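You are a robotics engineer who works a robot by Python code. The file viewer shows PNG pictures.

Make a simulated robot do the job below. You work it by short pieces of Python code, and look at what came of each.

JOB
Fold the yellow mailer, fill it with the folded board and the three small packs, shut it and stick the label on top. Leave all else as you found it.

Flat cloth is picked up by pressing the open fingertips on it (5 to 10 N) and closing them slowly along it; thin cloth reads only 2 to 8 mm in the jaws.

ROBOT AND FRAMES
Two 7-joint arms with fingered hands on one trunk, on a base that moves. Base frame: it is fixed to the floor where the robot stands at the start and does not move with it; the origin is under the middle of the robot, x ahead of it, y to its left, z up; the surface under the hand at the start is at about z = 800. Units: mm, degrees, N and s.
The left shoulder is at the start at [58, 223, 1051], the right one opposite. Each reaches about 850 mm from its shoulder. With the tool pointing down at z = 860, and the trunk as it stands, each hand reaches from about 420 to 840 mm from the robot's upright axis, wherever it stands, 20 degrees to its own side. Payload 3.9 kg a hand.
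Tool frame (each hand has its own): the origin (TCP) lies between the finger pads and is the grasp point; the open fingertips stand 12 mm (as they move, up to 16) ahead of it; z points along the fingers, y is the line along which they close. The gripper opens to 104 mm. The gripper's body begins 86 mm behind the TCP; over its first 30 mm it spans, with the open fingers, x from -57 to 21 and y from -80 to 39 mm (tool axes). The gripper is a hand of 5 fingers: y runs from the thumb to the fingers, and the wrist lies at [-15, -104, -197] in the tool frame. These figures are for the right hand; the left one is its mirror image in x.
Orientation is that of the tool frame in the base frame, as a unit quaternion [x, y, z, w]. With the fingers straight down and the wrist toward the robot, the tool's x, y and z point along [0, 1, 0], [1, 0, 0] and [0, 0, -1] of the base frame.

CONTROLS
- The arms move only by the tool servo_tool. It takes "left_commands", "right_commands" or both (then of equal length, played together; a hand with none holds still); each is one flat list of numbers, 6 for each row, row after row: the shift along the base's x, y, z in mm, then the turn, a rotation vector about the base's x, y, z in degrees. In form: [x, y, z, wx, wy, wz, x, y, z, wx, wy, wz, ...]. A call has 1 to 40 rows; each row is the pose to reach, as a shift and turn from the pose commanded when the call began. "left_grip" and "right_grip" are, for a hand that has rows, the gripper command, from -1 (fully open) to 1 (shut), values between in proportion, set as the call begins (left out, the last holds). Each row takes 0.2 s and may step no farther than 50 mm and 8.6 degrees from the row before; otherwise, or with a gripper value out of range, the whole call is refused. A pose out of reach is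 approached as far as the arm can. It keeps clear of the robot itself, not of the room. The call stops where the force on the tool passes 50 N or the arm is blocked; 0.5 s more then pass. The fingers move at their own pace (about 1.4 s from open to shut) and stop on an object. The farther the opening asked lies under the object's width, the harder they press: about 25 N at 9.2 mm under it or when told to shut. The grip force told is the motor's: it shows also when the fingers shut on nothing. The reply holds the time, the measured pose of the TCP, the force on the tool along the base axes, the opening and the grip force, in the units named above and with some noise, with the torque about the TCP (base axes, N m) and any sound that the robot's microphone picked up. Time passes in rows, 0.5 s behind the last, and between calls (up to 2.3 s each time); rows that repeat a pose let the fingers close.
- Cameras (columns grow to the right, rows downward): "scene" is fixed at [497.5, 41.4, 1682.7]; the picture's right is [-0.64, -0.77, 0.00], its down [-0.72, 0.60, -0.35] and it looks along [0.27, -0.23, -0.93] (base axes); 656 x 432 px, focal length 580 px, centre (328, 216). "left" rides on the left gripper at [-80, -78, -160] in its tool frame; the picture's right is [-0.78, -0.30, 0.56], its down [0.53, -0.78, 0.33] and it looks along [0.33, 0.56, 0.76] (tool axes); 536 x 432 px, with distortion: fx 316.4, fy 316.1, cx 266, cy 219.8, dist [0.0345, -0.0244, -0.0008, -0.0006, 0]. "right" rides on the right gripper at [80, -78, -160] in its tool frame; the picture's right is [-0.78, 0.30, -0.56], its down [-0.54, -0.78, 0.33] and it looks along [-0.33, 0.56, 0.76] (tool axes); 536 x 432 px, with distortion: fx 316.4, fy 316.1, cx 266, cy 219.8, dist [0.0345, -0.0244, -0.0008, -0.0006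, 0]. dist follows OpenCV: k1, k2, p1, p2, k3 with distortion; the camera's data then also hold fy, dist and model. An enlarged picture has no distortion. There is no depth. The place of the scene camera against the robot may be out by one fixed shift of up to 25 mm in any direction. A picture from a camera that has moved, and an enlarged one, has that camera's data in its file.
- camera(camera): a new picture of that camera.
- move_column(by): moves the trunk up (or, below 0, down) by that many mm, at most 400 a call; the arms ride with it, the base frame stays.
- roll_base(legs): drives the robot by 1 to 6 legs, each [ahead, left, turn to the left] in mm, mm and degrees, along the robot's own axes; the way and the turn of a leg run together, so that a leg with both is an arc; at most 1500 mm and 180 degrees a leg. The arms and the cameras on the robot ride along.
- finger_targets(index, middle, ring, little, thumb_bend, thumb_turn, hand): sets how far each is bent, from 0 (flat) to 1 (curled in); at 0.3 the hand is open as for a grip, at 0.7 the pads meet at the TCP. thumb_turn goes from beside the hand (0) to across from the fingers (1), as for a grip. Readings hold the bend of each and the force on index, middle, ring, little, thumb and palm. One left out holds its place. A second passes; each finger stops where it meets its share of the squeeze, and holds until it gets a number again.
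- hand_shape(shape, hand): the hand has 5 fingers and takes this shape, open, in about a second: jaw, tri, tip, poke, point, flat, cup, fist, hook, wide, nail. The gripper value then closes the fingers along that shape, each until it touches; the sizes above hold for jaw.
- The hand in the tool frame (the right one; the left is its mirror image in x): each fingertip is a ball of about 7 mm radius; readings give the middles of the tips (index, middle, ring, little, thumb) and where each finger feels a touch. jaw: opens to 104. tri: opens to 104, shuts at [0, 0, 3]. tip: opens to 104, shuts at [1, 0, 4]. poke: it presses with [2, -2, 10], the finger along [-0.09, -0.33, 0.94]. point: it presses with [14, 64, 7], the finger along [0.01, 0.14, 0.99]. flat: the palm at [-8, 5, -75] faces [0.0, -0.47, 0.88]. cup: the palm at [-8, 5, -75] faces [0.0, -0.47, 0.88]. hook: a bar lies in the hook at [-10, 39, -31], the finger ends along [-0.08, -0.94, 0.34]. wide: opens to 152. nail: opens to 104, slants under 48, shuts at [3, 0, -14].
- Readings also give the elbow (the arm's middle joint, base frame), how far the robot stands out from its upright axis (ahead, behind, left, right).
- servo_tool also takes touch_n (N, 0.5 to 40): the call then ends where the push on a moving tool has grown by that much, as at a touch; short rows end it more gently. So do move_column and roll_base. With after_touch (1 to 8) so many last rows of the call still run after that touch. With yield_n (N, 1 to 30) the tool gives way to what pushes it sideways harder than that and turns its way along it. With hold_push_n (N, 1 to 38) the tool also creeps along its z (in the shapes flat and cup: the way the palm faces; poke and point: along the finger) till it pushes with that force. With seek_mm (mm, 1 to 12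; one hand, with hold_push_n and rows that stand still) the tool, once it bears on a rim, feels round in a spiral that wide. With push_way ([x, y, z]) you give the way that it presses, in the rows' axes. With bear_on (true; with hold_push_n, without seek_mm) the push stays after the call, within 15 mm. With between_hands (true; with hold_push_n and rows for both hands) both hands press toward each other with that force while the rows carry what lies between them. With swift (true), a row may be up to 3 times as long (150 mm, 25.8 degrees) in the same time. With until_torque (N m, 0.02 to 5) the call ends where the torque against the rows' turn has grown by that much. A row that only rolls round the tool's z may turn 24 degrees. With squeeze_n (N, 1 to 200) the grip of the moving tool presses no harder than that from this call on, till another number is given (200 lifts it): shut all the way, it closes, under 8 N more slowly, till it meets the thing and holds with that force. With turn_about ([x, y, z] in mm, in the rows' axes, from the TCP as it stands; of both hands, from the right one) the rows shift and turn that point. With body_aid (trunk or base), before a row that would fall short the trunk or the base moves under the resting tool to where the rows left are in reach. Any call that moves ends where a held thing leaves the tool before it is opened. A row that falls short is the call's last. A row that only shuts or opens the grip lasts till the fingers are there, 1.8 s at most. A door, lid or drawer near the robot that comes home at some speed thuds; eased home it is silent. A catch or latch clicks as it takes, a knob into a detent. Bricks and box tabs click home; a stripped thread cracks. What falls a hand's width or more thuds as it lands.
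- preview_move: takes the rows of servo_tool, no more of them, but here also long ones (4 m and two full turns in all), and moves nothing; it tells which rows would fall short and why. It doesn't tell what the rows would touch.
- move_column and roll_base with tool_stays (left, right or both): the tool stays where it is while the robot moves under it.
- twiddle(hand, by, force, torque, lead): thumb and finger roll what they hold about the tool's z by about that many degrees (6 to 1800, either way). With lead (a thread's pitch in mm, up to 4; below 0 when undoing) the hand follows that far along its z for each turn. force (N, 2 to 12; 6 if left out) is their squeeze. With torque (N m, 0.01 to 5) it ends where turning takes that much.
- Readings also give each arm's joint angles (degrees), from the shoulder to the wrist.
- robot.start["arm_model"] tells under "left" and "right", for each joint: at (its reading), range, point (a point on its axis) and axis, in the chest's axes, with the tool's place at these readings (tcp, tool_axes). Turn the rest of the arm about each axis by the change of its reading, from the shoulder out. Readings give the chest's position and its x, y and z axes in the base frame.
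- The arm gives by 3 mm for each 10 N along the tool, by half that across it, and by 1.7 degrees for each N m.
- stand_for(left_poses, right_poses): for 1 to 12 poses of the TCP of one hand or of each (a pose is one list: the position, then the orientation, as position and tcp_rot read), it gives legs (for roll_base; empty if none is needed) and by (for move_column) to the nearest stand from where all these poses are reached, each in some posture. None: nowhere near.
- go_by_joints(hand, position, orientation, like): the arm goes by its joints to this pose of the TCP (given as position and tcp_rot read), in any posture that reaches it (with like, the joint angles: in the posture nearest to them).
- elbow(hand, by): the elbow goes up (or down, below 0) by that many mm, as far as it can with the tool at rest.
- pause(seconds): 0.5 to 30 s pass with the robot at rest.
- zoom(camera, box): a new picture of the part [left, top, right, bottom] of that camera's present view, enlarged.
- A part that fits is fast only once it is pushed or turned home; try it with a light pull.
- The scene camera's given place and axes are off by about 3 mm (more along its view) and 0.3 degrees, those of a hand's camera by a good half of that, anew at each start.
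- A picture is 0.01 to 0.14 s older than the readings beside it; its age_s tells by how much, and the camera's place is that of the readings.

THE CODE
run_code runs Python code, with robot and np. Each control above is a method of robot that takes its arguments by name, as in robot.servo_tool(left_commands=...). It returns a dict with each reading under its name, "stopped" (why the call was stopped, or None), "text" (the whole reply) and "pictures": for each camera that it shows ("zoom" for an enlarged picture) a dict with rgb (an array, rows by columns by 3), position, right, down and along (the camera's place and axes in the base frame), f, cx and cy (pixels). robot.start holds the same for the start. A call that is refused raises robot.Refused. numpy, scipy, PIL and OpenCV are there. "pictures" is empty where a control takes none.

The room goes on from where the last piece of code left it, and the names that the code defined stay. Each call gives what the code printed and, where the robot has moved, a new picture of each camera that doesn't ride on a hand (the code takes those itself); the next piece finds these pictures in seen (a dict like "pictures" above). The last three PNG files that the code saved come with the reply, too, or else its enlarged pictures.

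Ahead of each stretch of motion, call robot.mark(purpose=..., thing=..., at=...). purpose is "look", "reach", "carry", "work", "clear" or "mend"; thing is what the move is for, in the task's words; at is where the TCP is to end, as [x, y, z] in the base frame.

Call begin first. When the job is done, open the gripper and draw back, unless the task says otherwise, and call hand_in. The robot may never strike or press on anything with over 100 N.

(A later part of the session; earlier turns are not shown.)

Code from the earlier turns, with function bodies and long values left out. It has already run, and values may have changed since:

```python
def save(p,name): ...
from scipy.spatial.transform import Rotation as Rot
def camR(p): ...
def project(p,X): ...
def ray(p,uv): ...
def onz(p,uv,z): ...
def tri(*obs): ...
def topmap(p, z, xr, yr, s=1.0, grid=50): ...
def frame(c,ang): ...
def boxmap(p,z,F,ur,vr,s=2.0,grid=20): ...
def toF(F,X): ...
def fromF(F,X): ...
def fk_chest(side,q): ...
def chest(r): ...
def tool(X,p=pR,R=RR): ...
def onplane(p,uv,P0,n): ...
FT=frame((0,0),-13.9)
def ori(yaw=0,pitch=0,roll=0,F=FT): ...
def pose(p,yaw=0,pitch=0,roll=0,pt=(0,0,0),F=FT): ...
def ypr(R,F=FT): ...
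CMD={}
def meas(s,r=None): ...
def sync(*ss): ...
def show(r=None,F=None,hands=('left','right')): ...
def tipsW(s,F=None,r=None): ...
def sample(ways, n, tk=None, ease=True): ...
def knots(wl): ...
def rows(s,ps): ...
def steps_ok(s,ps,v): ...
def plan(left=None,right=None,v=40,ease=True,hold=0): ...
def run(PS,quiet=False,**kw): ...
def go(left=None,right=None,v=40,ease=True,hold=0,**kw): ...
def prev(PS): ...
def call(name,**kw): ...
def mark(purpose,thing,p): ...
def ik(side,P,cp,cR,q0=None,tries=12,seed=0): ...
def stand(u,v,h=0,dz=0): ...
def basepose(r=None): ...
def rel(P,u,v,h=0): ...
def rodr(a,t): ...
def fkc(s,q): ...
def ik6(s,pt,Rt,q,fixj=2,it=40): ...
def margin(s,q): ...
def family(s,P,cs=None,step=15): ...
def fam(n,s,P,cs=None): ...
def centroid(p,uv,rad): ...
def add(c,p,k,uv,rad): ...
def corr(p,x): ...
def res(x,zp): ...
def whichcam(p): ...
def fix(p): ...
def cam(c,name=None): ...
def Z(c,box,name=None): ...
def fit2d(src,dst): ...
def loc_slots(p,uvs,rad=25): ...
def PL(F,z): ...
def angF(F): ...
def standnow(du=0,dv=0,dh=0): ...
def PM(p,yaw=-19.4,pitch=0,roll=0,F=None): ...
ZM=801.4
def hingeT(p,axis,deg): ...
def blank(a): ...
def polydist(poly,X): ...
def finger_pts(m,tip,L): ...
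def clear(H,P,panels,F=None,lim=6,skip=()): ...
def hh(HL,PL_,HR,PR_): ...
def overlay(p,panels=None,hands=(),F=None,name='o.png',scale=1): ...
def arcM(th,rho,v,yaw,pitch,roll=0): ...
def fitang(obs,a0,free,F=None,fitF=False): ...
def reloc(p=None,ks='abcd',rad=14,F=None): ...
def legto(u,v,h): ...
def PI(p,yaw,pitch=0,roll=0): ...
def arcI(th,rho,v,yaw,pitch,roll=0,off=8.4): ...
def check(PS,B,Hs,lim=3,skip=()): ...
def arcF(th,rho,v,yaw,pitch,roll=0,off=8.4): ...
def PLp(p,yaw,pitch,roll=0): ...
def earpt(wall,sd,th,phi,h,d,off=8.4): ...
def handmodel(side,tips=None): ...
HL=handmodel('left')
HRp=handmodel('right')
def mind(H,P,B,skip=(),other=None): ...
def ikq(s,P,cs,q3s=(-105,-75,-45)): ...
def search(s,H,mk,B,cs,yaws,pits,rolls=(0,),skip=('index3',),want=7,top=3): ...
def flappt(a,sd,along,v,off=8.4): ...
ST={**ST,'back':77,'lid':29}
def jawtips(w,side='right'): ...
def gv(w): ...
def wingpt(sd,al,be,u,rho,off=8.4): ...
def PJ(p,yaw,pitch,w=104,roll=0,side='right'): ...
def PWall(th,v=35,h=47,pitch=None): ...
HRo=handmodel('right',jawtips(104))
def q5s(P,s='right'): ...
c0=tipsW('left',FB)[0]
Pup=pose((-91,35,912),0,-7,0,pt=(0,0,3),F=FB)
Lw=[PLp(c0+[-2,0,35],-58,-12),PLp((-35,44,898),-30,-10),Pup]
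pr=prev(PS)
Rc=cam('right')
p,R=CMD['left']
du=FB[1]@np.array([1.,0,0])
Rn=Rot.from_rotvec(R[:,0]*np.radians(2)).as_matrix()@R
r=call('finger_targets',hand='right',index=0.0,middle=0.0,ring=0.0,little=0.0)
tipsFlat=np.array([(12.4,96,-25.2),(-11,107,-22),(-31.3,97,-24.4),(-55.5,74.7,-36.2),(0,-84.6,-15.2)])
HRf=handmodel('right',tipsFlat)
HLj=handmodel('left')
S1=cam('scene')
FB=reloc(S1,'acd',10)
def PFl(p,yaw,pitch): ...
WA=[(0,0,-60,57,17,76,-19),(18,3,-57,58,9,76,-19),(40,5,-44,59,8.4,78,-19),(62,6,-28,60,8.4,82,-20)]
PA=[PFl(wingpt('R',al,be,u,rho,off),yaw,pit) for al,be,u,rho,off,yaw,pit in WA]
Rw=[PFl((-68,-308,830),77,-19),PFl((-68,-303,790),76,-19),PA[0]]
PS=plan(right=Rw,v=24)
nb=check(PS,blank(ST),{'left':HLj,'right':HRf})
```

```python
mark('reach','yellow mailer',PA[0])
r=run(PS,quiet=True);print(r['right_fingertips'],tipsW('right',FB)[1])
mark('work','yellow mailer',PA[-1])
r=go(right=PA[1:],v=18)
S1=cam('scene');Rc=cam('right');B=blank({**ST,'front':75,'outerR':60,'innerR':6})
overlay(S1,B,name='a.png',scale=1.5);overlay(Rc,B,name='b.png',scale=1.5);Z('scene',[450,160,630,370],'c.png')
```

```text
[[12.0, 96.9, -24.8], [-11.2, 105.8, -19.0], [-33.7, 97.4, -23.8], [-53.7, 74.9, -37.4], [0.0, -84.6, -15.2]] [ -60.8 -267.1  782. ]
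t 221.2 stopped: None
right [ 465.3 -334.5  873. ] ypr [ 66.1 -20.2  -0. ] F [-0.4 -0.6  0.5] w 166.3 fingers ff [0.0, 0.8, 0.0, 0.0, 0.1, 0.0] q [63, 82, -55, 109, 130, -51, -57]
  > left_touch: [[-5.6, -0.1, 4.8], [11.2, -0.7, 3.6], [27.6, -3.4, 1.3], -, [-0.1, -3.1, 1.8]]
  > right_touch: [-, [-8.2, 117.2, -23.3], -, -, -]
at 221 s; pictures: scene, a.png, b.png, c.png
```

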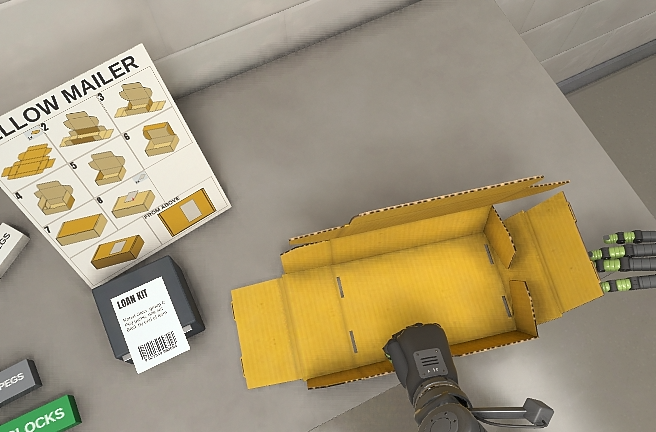

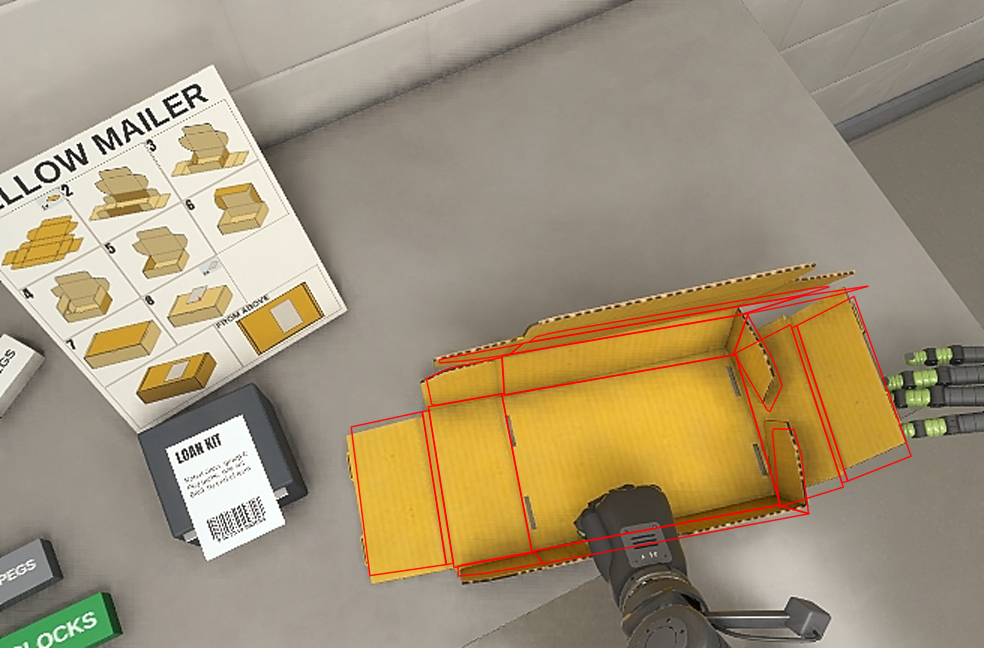

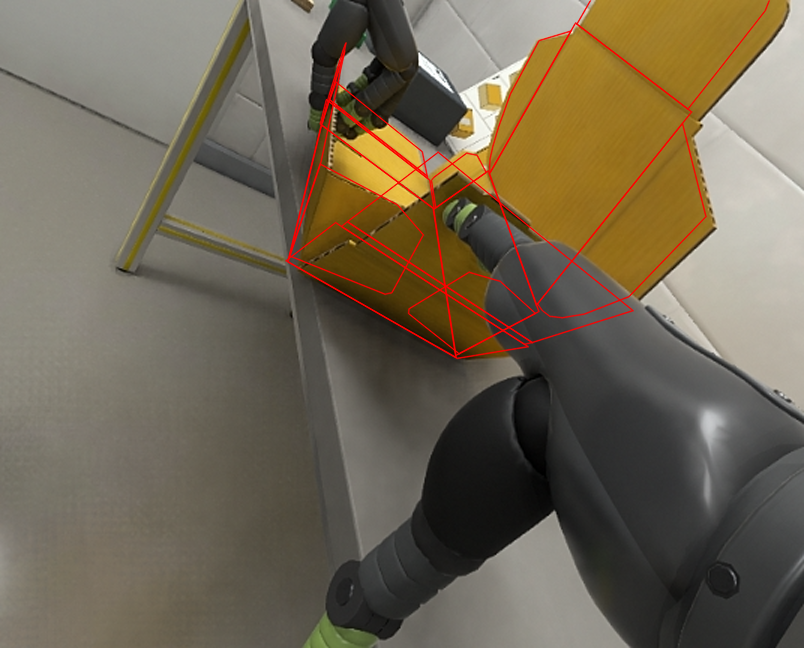

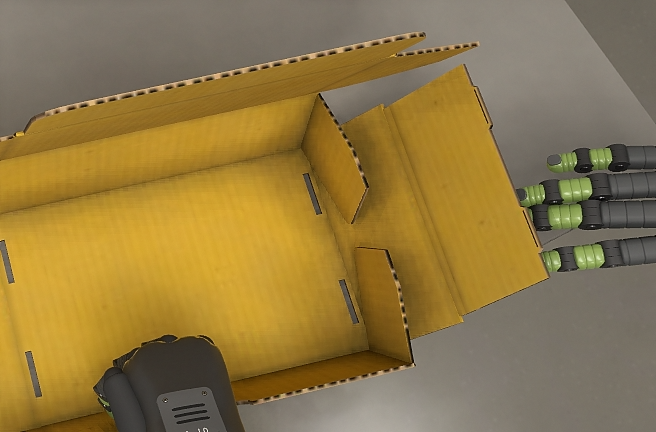

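```python
Zs=Z('scene',[450,160,630,370]);FB=reloc(S1,'abcd',10)
ST=fitang([(Zs,('backearR',1),(321,93)),(Zs,('backearR',4),(353,222)),(Zs,('dustR',2),(479,44)),(Rc,('dustR',2),(477,152)),(Zs,('front',1),(414,366)),(Zs,('frontearR',3),(386,249)),(Zs,('frontearR',4),(357,247)),
  (Zs,('innerR',2),(465,65)),(Zs,('innerR',3),(549,279)),(Zs,('outerR',3),(464,320)),(Zs,('outerR',2),(384,105))],{**ST,'outerR':58,'innerR':6},['back','backearR','lid','front','frontearR','outerR','innerR'])
overlay(Zs,blank(ST),name='a.png',scale=1.5)
for al in (60,65,70,75,80,85,90):
    B=blank({**ST,'outerR':al});e=np.linspace(B['innerR'][1],B['innerR'][2],30);print(al,B['innerR'][2],round(polydist(B['dustR'],e).min()-1.4,1))
print(B['dustR'])
```

```text
centre T [595.3 -68.9] angle to table -14.24 err [1.  0.9 0.8 1.1]
{'back': 74.0, 'backearR': 82.6, 'lid': 30.5, 'front': 75.2, 'frontearR': 84.7, 'outerR': 55.8, 'innerR': 13.8} err [1.6 1.8 1.4 1.  1.7 0.9 2.4 1.7 2.8 4.9 2. ]
60 [  75.5 -189.6  947.4] 7.1
65 [  75.5 -176.6  952.3] 4.7
70 [  75.5 -163.3  956.1] 3.7
75 [  75.5 -149.7  958.7] 3.1
80 [  75.5 -135.9  960. ] 2.7
85 [  75.5 -122.   960.2] 2.7
90 [  75.5 -108.2  959.2] 7.1
[[ 102.2 -116.7  878.3]
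 [  64.4 -116.7 1024. ]
 [  70.5 -185.  1000.3]
 [  85.1 -185.   944.1]
 [  93.4 -166.   912.2]
 [  97.9 -151.   894.8]
 [ 100.5 -139.   885.1]
 [ 101.7 -127.   880.3]]
at 221 s; pictures: a.png
```

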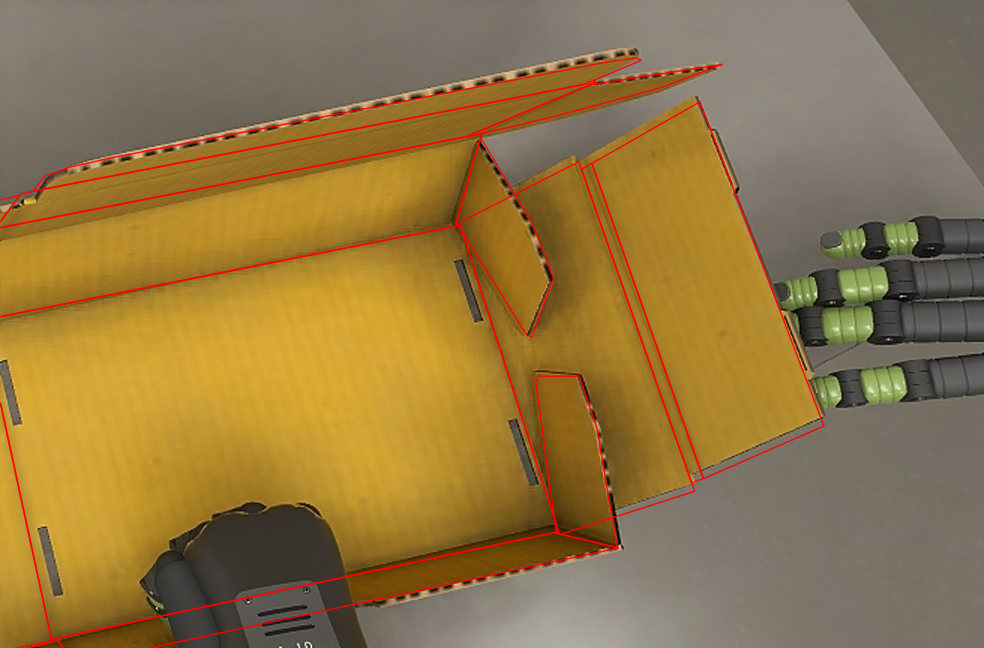

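```python
def gw(w): return float(np.clip(1-2*w/152,-1,1))
WB=[(58,14,-24,58,8.4,84,-24),(72,14,-16,58,8.4,86,-26),(88,16,-10,57,8.4,88,-27)]
PB=[PJ(wingpt('R',al,be,u,rho,off),yaw,pit) for al,be,u,rho,off,yaw,pit in WB]
for w_,P in zip(WB,PB): print(w_[0],clear(HRo,P,blank({**ST,'outerR':w_[0],'innerR':w_[1]}),lim=8),q5s(P))
PS=plan(right=PB,v=14);pr=prev(PS)
if 'every row is in reach' in pr['text']:
    mark('work','yellow mailer',PB[-1])
    r=run(PS,right_grip=gw(104));print(r['right_fingertips'],tipsW('right',FB))
    S1=cam('scene');FB=reloc(S1,'abcd',10);Rc=cam('right');B=blank({**ST,'outerR':88,'innerR':16,'frontearR':89,'backearR':89})
    Zs=Z('scene',[450,160,630,370]);overlay(Zs,B,name='a.png',scale=1.5);overlay(Rc,B,name='b.png',scale=1.5);Lc=cam('left');overlay(Lc,B,name='c.png',scale=1.5)
```

```text
58 {'index2-innerR': -1, 'index3-innerR': -1, 'middle2-innerR': -7, 'middle3-innerR': -6, 'ring2-innerR': 0, 'ring3-innerR': -1} [(146, -47, 18), (136, -51, 28), (126, -58, 38), (111, -72, 41)]
72 {'index2-innerR': 5, 'index3-innerR': 0, 'middle2-innerR': -1, 'middle3-innerR': -1, 'ring2-innerR': 5, 'ring3-innerR': 2} [(149, -46, 15), (136, -51, 28), (124, -59, 40), (106, -76, 39)]
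88 {'index3-innerR': 0, 'middle2-innerR': 5, 'middle3-innerR': 0, 'ring3-innerR': 3} [(152, -43, 12), (135, -50, 29), (119, -60, 45), (100, -80, 35)]
13 rows: every row is in reach
right fingertips at the last pose, as now bent (base frame): [[485.0, -285.0, 986.0], [516.0, -294.0, 976.0], [524.0, -307.0, 986.0], [530.0, -339.0, 988.0], [417.0, -426.0, 896.0]]
t 224.6 stopped: None
right [ 529.9 -236.5  919.6] ypr [ 73.6 -27.1   0. ] F [-1.  -1.5 -0.6] w 98.5 wide ff [1.0, 0.0, 0.0, 0.1, 0.1, 0.0] q [74, 61, -57, 99, 125, -55, -51]
  > left_touch: [[-7.5, -0.5, 4.8], [11.2, -2.4, 4.3], [27.0, -3.5, 1.4], -, [-0.5, -4.4, 1.1]]
  > right_touch: [[10.2, 64.7, 6.8], -, -, -, -]
[[6.7, 58.7, 3.5], [-11.3, 58.8, 4.4], [-28.7, 60.5, 1.2], [-43.1, 56.4, -19.2], [0.3, -59.8, 1.3]] [[ -26.8 -124.5  943.2]
 [  -8.8 -124.7  942.5]
 [   8.6 -125.3  946.1]
 [  22.5 -138.8  962.4]
 [ -24.5 -231.2  891.2]]
centre T [596.3 -69.1] angle to table -13.78 err [0.8 0.5 0.7 1.2]
at 225 s; pictures: scene, a.png, b.png, c.png
```

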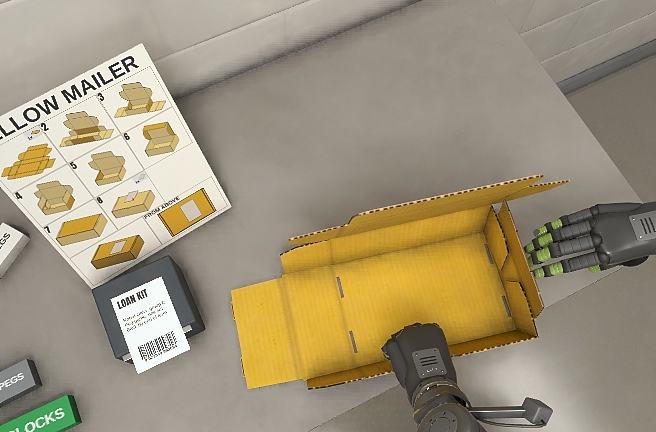

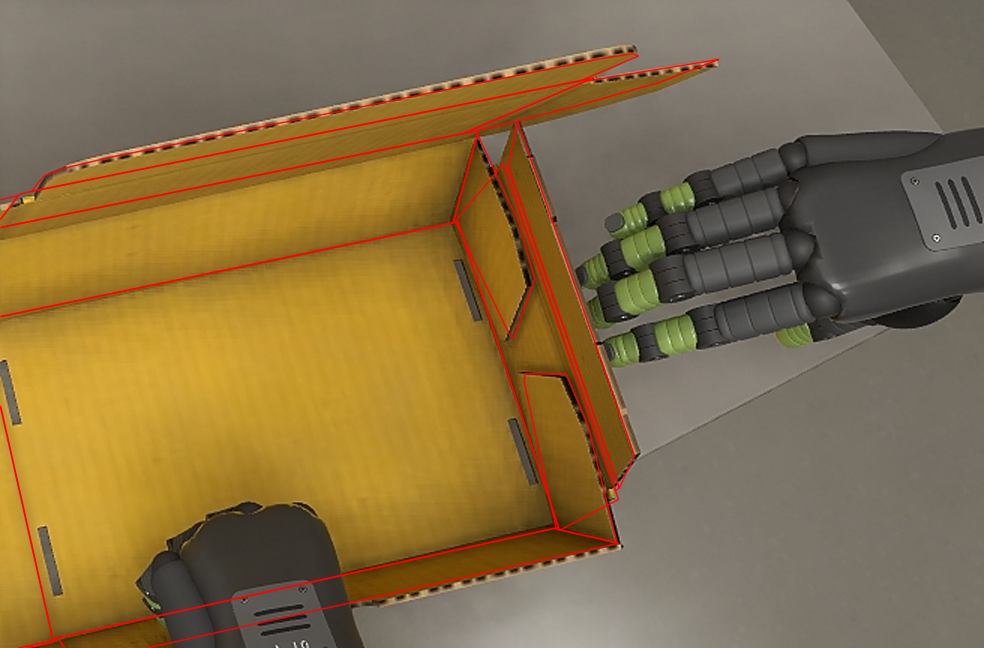

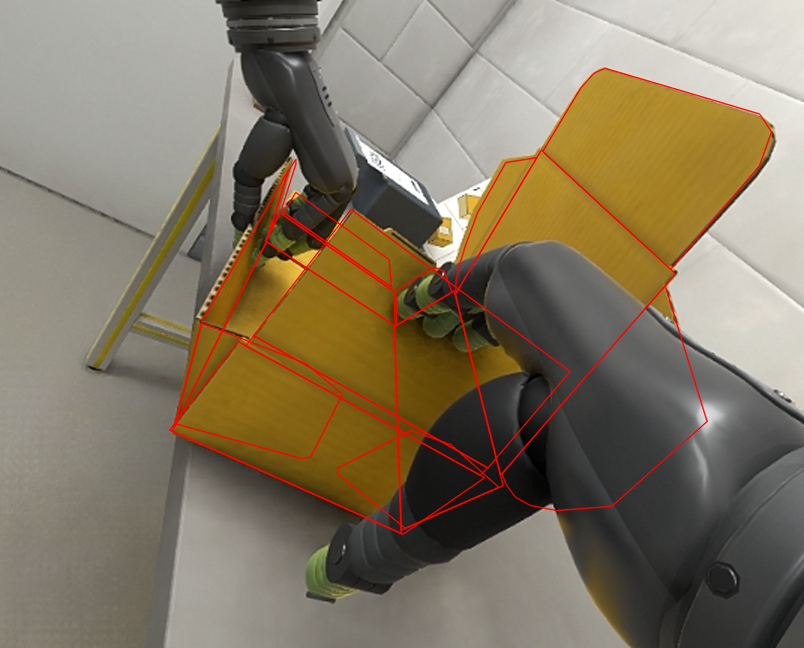

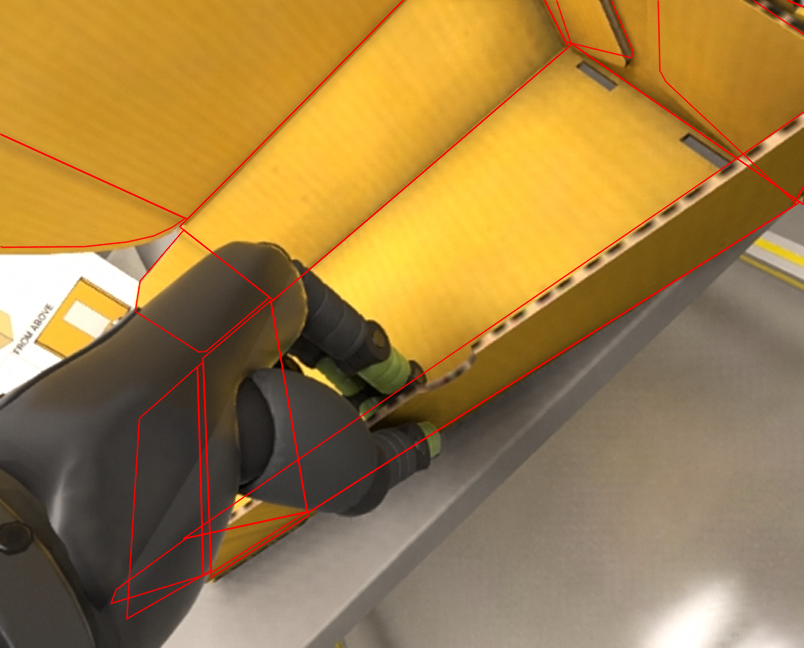

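```python
sync('left');p,R=CMD['left'];du=FB[1]@np.array([1.,0,0])
Rn=Rot.from_rotvec(R[:,0]*np.radians(6)).as_matrix()@R
mark('work','yellow mailer',(p+9*du,Rn))
r=go(left=[(p+9*du+[0,0,1],Rn)],v=4,hold=3,hold_push_n=10,bear_on=True)
S1=cam('scene');FB=reloc(S1,'abcd',10)
WC=[(90,38,-7,57,8.4,89,-29),(90,62,-5,56,8.4,90,-29)]
PC=[PJ(wingpt('R',al,be,u,rho,off),yaw,pit) for al,be,u,rho,off,yaw,pit in WC]
mark('work','yellow mailer',PC[-1])
r=go(right=PC,v=10)
S1=cam('scene');FB=reloc(S1,'ab',10) if False else FB;Rc=cam('right');ST.update(front=86,outerR=90,innerR=60,frontearR=90,backearR=90);B=blank(ST)
Zs=Z('scene',[450,160,630,370]);overlay(Zs,B,name='a.png',scale=1.5);overlay(Rc,B,name='b.png',scale=1.5);Lc=cam('left');overlay(Lc,B,name='c.png',scale=1.5)
```

```text
t 226.4 stopped: None
left [527.1 -16.8 840.6] ypr [-16.4   2.1  -0.2] F [-2.7  2.2  9.1] w 0.0 jaw ff [12.2, 1.8, 3.6, 0.0, 19.4, 0.0] q [78, 28, -65, 111, 46, -90, 55]
  > left_mean force: [-1.97, 2.97, 9.98]
  > left_touch: [[-7.9, -1.5, 4.7], [10.2, -2.2, 2.8], [26.9, -3.1, 0.1], -, [0.6, -5.4, 1.0]]
  > right_mean force: [-0.45, -0.63, 0.09]
  > right_touch: [[9.5, 64.5, 8.3], -, -, -, -]
centre T [596.9 -69.2] angle to table -13.4 err [0.8 0.6 0.4 0.5]
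t 228.3 stopped: None
right [ 551.5 -194.5  896.1] ypr [ 76.3 -29.1  -0. ] F [-0.5 -2.1  1.7] w 98.4 wide ff [0.1, 2.9, 0.1, 0.0, 0.0, 0.0] q [74, 54, -59, 94, 125, -53, -55]
  > left_touch: [[-6.7, -1.3, 5.0], [11.8, -1.8, 3.6], [27.3, -3.6, -0.2], -, [0.5, -4.8, 1.5]]
  > right_touch: [-, [-6.4, 63.5, 12.4], -, -, -]
at 228 s; pictures: scene, a.png, b.png, c.png
```

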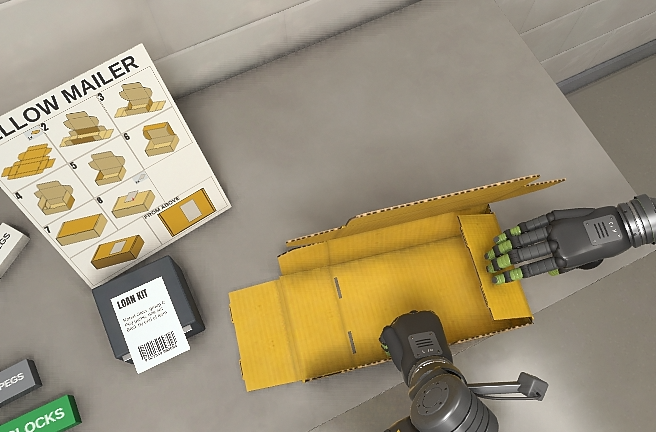

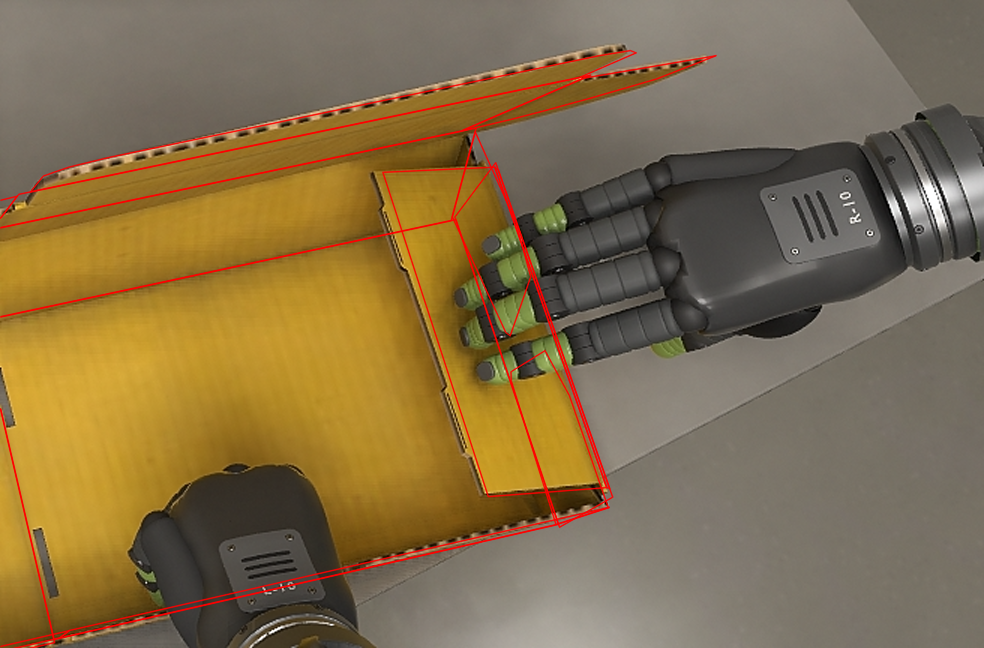

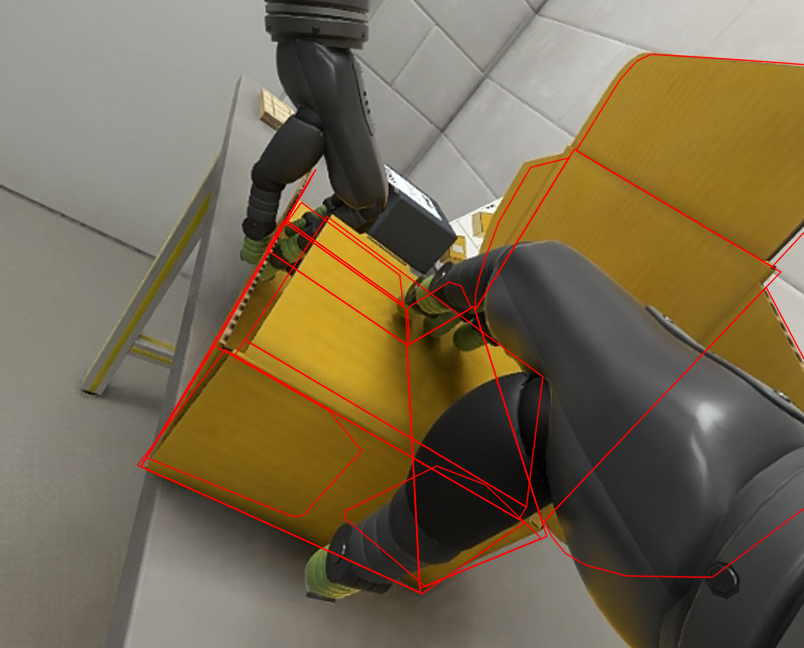

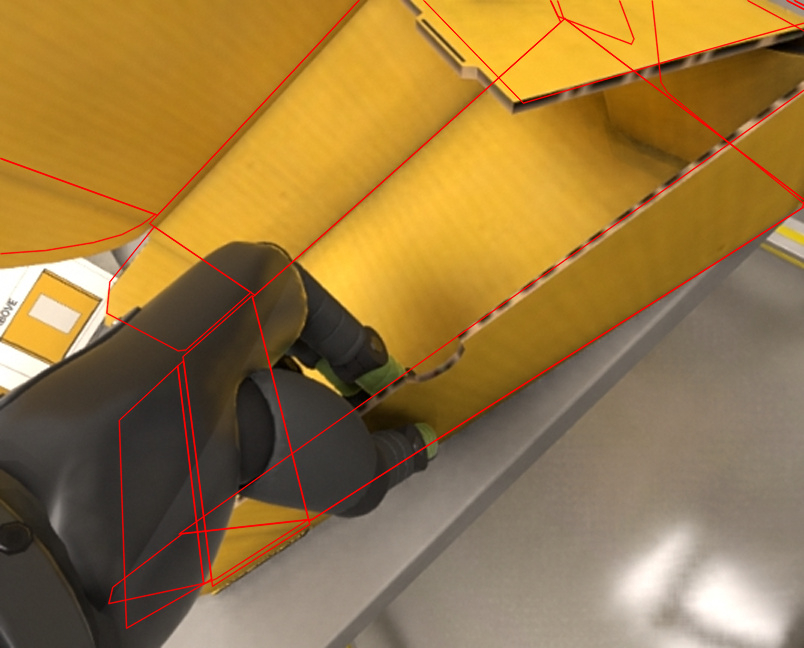

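```python
Zs=Z('scene',[440,170,570,350],'a.png');Zl=Z('left',[330,0,536,165],'b.png');Zr=Z('right',[80,130,380,400],'c.png')
FBa=reloc(S1,'ab',10)
```

```text
centre T [600.5 -67. ] angle to table -12.17 err [0.4 0.4]
at 228 s; pictures: a.png, b.png, c.png
```

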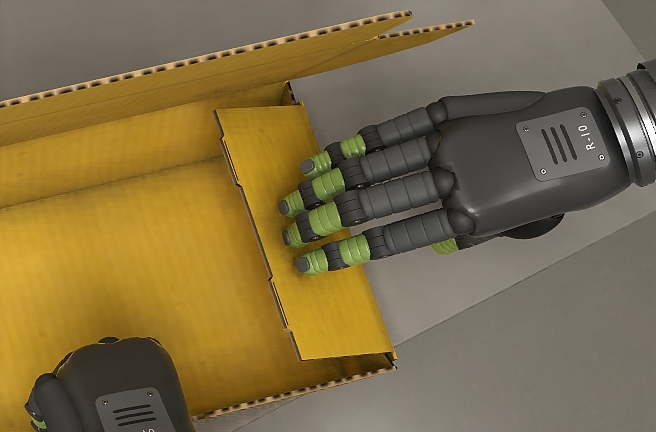

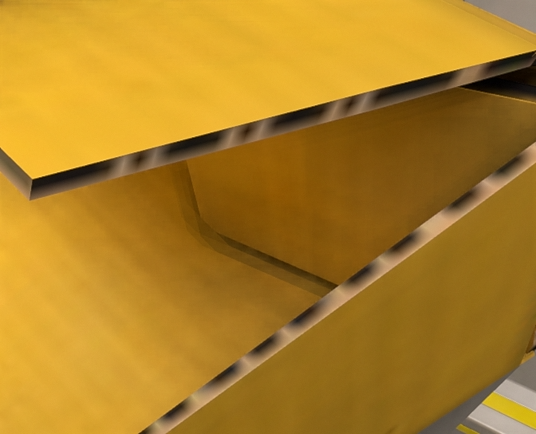

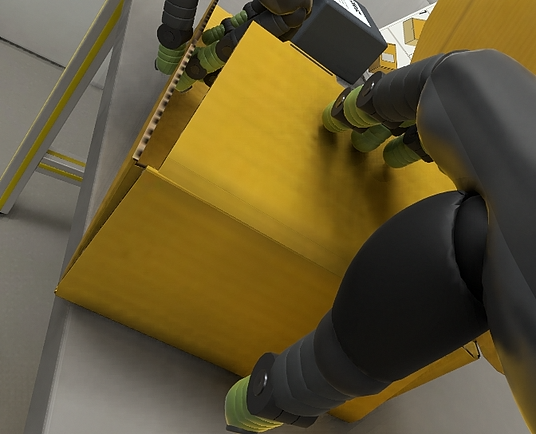

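```python
obs=[(Zr,('outerR',0),(57,293)),(Zr,('outerR',3),(147,168)),(Zr,('innerR',3),(252,21)),(Zl,('innerR',3),(31,189)),(Zl,('frontearR',4),(200,218)),(Zs,('innerR',2),(215,110)),(Zs,('innerR',3),(298,359)),
 (Zs,('front',1),(398,368)),(Zr,('front',1),(134,158)),(Zs,('backearR',1),(288,83)),(Zs,('dustR',2),(474,22)),(S1,('innerL',2),(229,292)),(S1,('innerL',3),(246,391))]
ST,FB=fitang(obs,{**ST,'frontearR':110},['back','lid','front','frontearR','outerR','innerR'],F=FBa,fitF=True)
print(toF(FT,FB[0]),angF(FB)+13.9,tipsW('right',FB),tipsW('left',FB)[[0,4]])
```

```text
{'back': 78.2, 'lid': 26.3, 'front': 85.1, 'frontearR': 106.8, 'outerR': 90.7, 'innerR': 59.1} err [2.  0.5 1.  0.8 1.1 1.3 0.9 1.2 0.5 0.8 1.2 0.9 0.8]
[598.1 -66.8   0. ] -12.336007333043467 [[ -23.6  -81.6  921.6]
 [  -5.9  -81.1  921.3]
 [  11.8  -82.   924.5]
 [  25.8  -95.8  940.3]
 [ -19.8 -186.3  865.9]] [[-77.1  28.3 835.6]
 [-88.6  35.9 837.8]]
at 228 s; pictures: none, as the robot has not moved
```

```python
WC=[(89,76,-5,55,8.9,90,-28),(87,92,-5,53,8.9,90,-26)]
PC=[PJ(wingpt('R',al,be,u,rho,off),yaw,pit,86) for al,be,u,rho,off,yaw,pit in WC]
print(toF(FB,PC[-1][0]+PC[-1][1]@jawtips(86)[4]))
mark('work','yellow mailer',PC[-1])
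r=go(right=PC,v=9,right_grip=gw(86));print(r['right_fingertips'],tipsW('right',FB))
S1=cam('scene');Zs=Z('scene',[440,170,570,350]);B=blank({**ST,'outerR':87,'innerR':92,'frontearR':90})
overlay(Zs,B,name='a.png',scale=1.5);Zl=Z('left',[300,0,536,190]);overlay(Zl,B,name='b.png',scale=1.5);Zr=Z('right',[80,130,380,400]);overlay(Zr,B,name='c.png',scale=1.5)
```

```text
[ -16.  -164.9  851.3]
t 229.6 stopped: None
right [ 555.9 -180.2  877. ] ypr [ 77.9 -26.5  -0.2] F [-1.   0.1  3.2] w 87.2 wide ff [0.5, 2.5, 0.1, 0.0, 0.1, 0.0] q [75, 50, -62, 92, 122, -53, -55]
  > left_touch: [[-3.8, -1.2, 4.5], [10.4, -1.6, 2.8], [27.0, -2.9, 0.4], -, [2.1, -3.6, 2.0]]
  > right_touch: [[6.0, 47.8, 10.7], [-9.7, 53.7, 11.6], -, -, -]
[[5.5, 50.6, 3.5], [-11.1, 51.2, 4.5], [-28.7, 50.9, 0.8], [-43.0, 50.8, -15.6], [-0.3, -51.5, 3.1]] [[ -22.7  -73.   896.4]
 [  -6.1  -72.   895.9]
 [  11.5  -73.9  899.1]
 [  25.8  -81.2  913.8]
 [ -16.5 -164.6  851.2]]
at 230 s; pictures: scene, a.png, b.png, c.png
```

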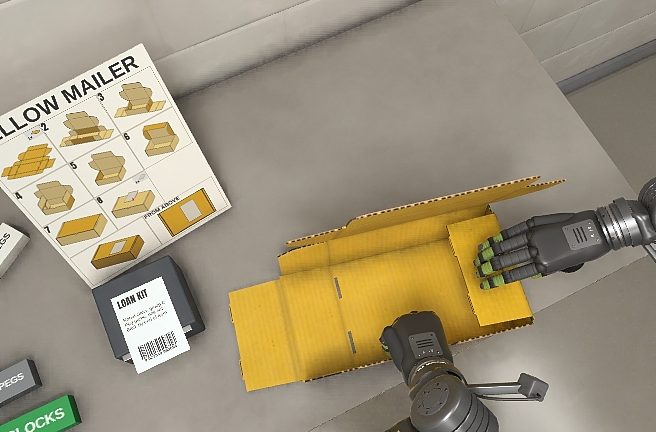

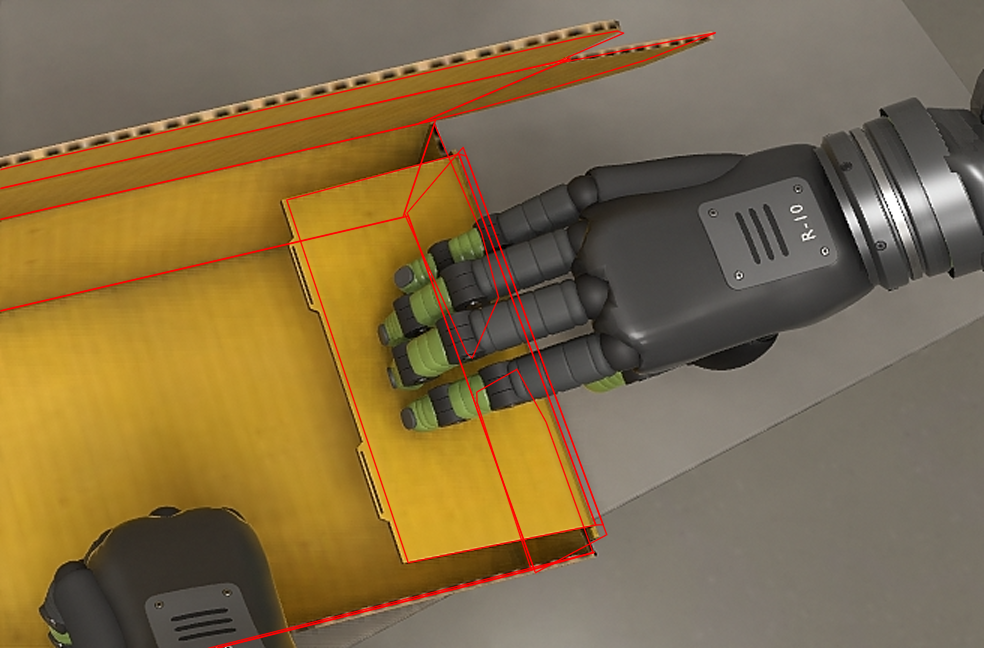

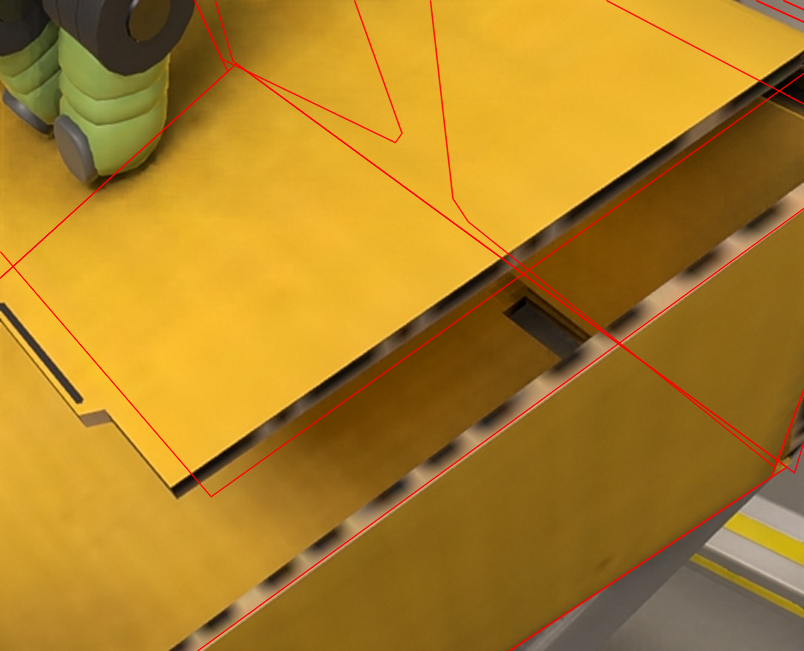

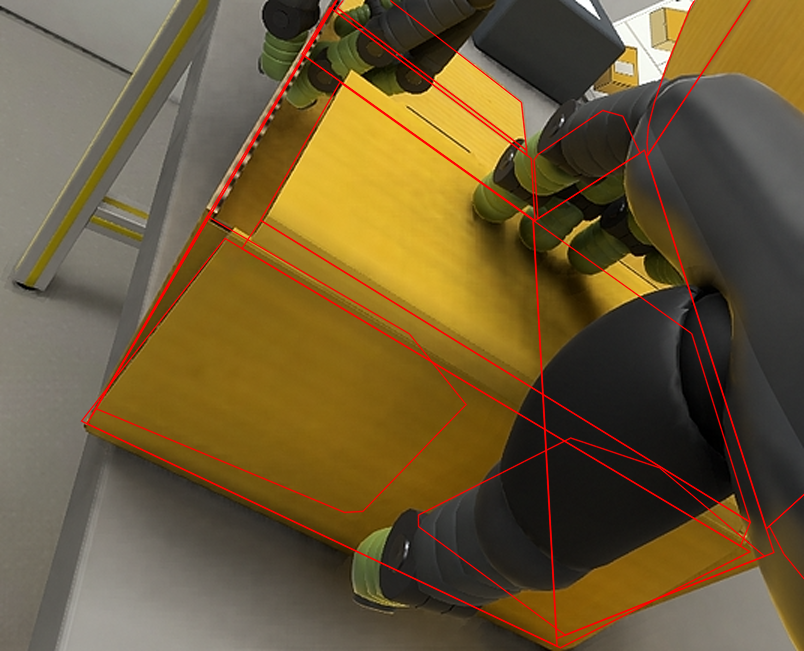

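```python
def pinchpose(sd,al,be,u,rho,pitch,extra=0):
    side='right' if sd=='R' else 'left';yaw=90 if sd=='R' else -90;c=wingpt(sd,al,be,u,rho,8.7);sv=1 if sd=='L' else -1
    def gap(w):
        P=PJ(c,yaw,pitch,w,side=side);t=toF(FB,P[0]+P[1]@jawtips(w,side)[4])
        return ((t[1]*sv-127)*np.sin(np.radians(al))-(t[2]-ZM)*np.cos(np.radians(al)))-8.4
    from scipy.optimize import brentq
    w=brentq(gap,-10,140)-extra;return PJ(c,yaw,pitch,w,side=side),w
for be,rho,pit in ((108,52,-19),(124,51,-12)):
    P,w=pinchpose('R',88.5,be,-5,rho,pit,1);print('beta',be,'w',round(w,1))
    mark('work','yellow mailer',P)
    r=go(right=[P],v=9,right_grip=gw(w));print(tipsW('right',FB)[[0,1,4]])
    if sum(r['right_finger forces'][:4])>8: break
S1=cam('scene');Zs=Z('scene',[440,170,570,350]);B=blank({**ST,'outerR':88.5,'innerR':be,'frontearR':90})
overlay(Zs,B,name='a.png',scale=1.5);Zl=Z('left',[300,0,536,190]);overlay(Zl,B,name='b.png',scale=1.5);Zr=Z('right',[80,130,380,400]);overlay(Zr,B,name='c.png',scale=1.5)
```

```text
beta 108 w 52.9
t 231.3 stopped: None
right [ 561.2 -164.8  872.7] ypr [ 77.7 -19.5   0. ] F [0.3 0.2 4.4] w 56.5 wide ff [3.1, 1.3, 0.0, 0.1, 1.9, 0.0] q [81, 47, -67, 91, 115, -55, -47]
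  > left_touch: [[-7.4, -1.0, 5.1], [10.3, -1.7, 3.1], [26.4, -2.3, -0.4], -, [0.1, -5.4, 1.8]]
  > right_touch: [[8.5, 33.9, 10.9], [-11.5, 36.6, 12.1], -, -, [0.0, -28.1, 5.9]]
[[ -21.5  -69.9  880.5]
 [  -4.6  -67.   881.5]
 [ -15.  -135.7  858.7]]
beta 124 w 46.5
t 232.6 stopped: None
right [ 561.5 -165.6  871.4] ypr [ 77.9 -13.5  -0.4] F [ 0.4 -0.3 15.9] w 53.6 wide ff [11.3, 3.7, 0.4, 0.1, 0.6, 0.0] q [84, 45, -70, 91, 110, -58, -42]
  > left_touch: [[-6.2, -0.4, 5.1], [10.4, 0.2, 3.2], [27.6, -2.6, 1.9], -, [0.9, -4.3, 2.4]]
  > right_touch: [[8.9, 35.0, 10.5], [-8.8, 35.4, 12.0], [-30.8, 31.3, 7.6], -, [-0.3, -26.4, 4.5]]
[[ -20.5  -70.1  876.1]
 [  -3.4  -67.9  876.3]
 [ -14.3 -136.2  860.6]]
at 233 s; pictures: scene, a.png, b.png, c.png
```

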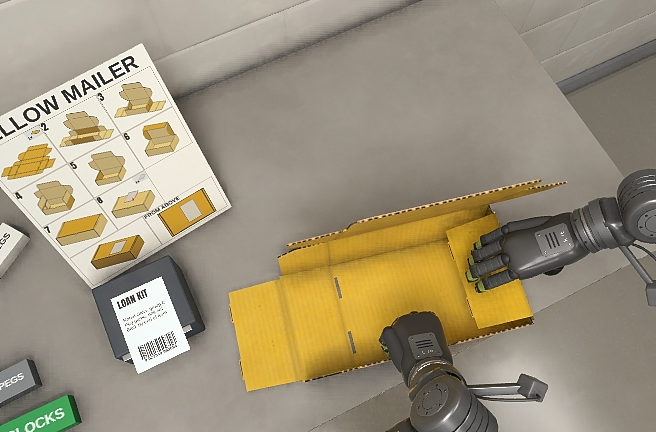

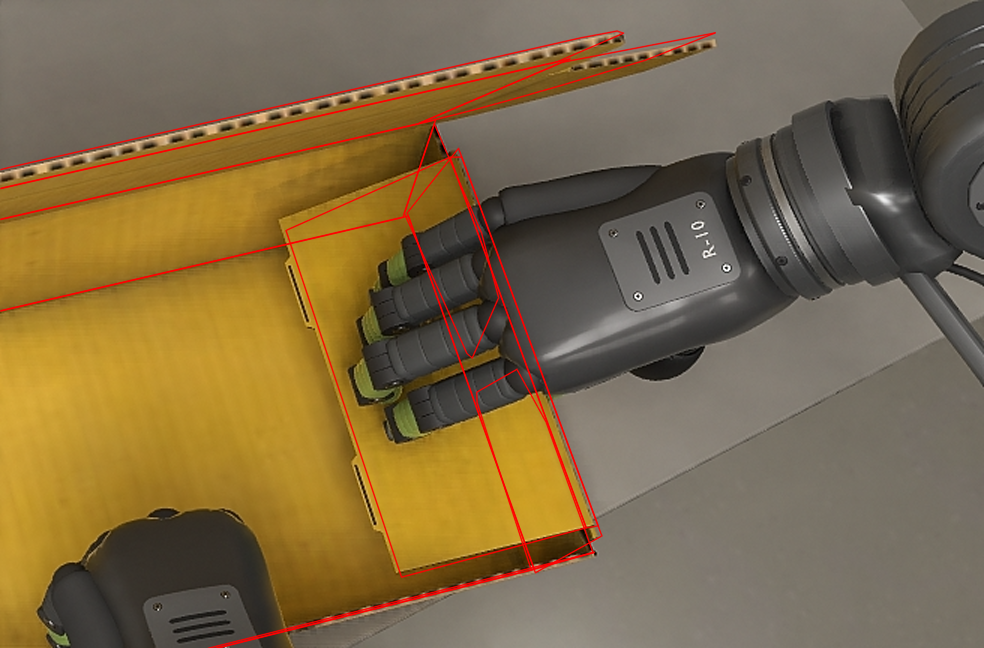

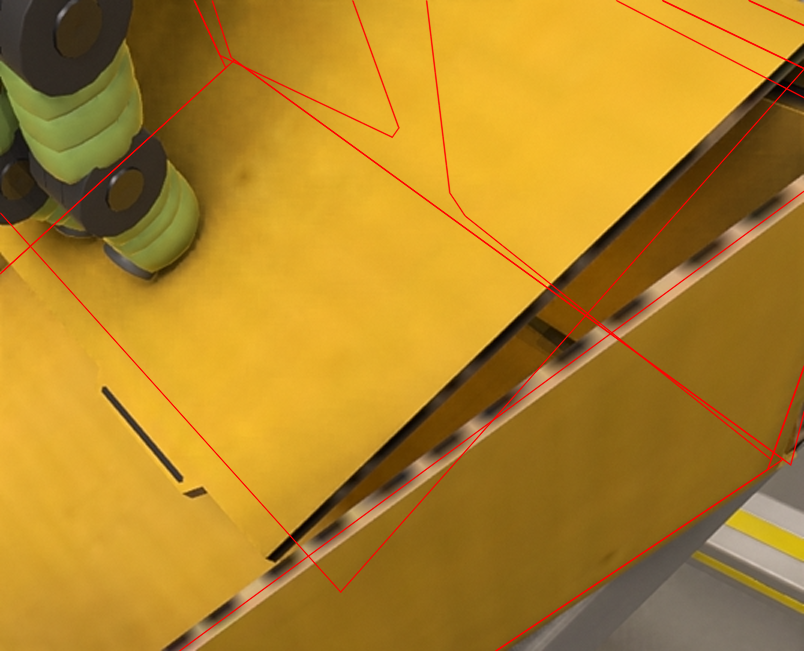

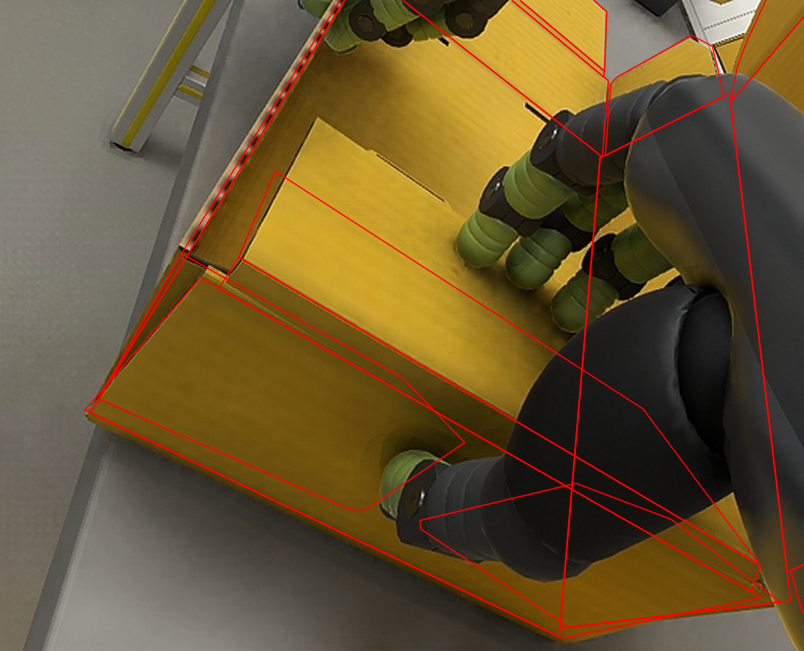

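```python
Zs=Z('scene',[455,190,525,250],'a.png')
P,w=pinchpose('R',88.5,97,-5,52,-19,0);print(w)
mark('mend','yellow mailer',P)
r=go(right=[P],v=9,right_grip=gw(w));print(tipsW('right',FB)[[0,1,4]])
Zs=Z('scene',[455,190,525,250],'b.png');Zl=Z('left',[300,0,536,190],'c.png')
```

```text
54.06063111027561
t 233.8 stopped: None
right [ 559.2 -166.4  880.8] ypr [ 77.6 -19.    0.3] F [-0.  -0.8  0.6] w 54.9 wide ff [0.0, 1.0, 0.0, 0.1, 0.8, 0.0] q [82, 47, -66, 91, 115, -57, -45]
  > left_touch: [[-5.6, -0.9, 4.2], [9.7, -1.3, 3.1], [26.6, -2.6, 1.3], -, [1.1, -4.3, 2.0]]
  > right_touch: [-, [-13.0, 33.0, 11.7], -, -, [0.5, -30.0, 4.7]]
[[ -22.5  -72.   888.8]
 [  -6.2  -71.6  888.2]
 [ -16.7 -139.6  865.9]]
at 234 s; pictures: scene, a.png, b.png, c.png
```

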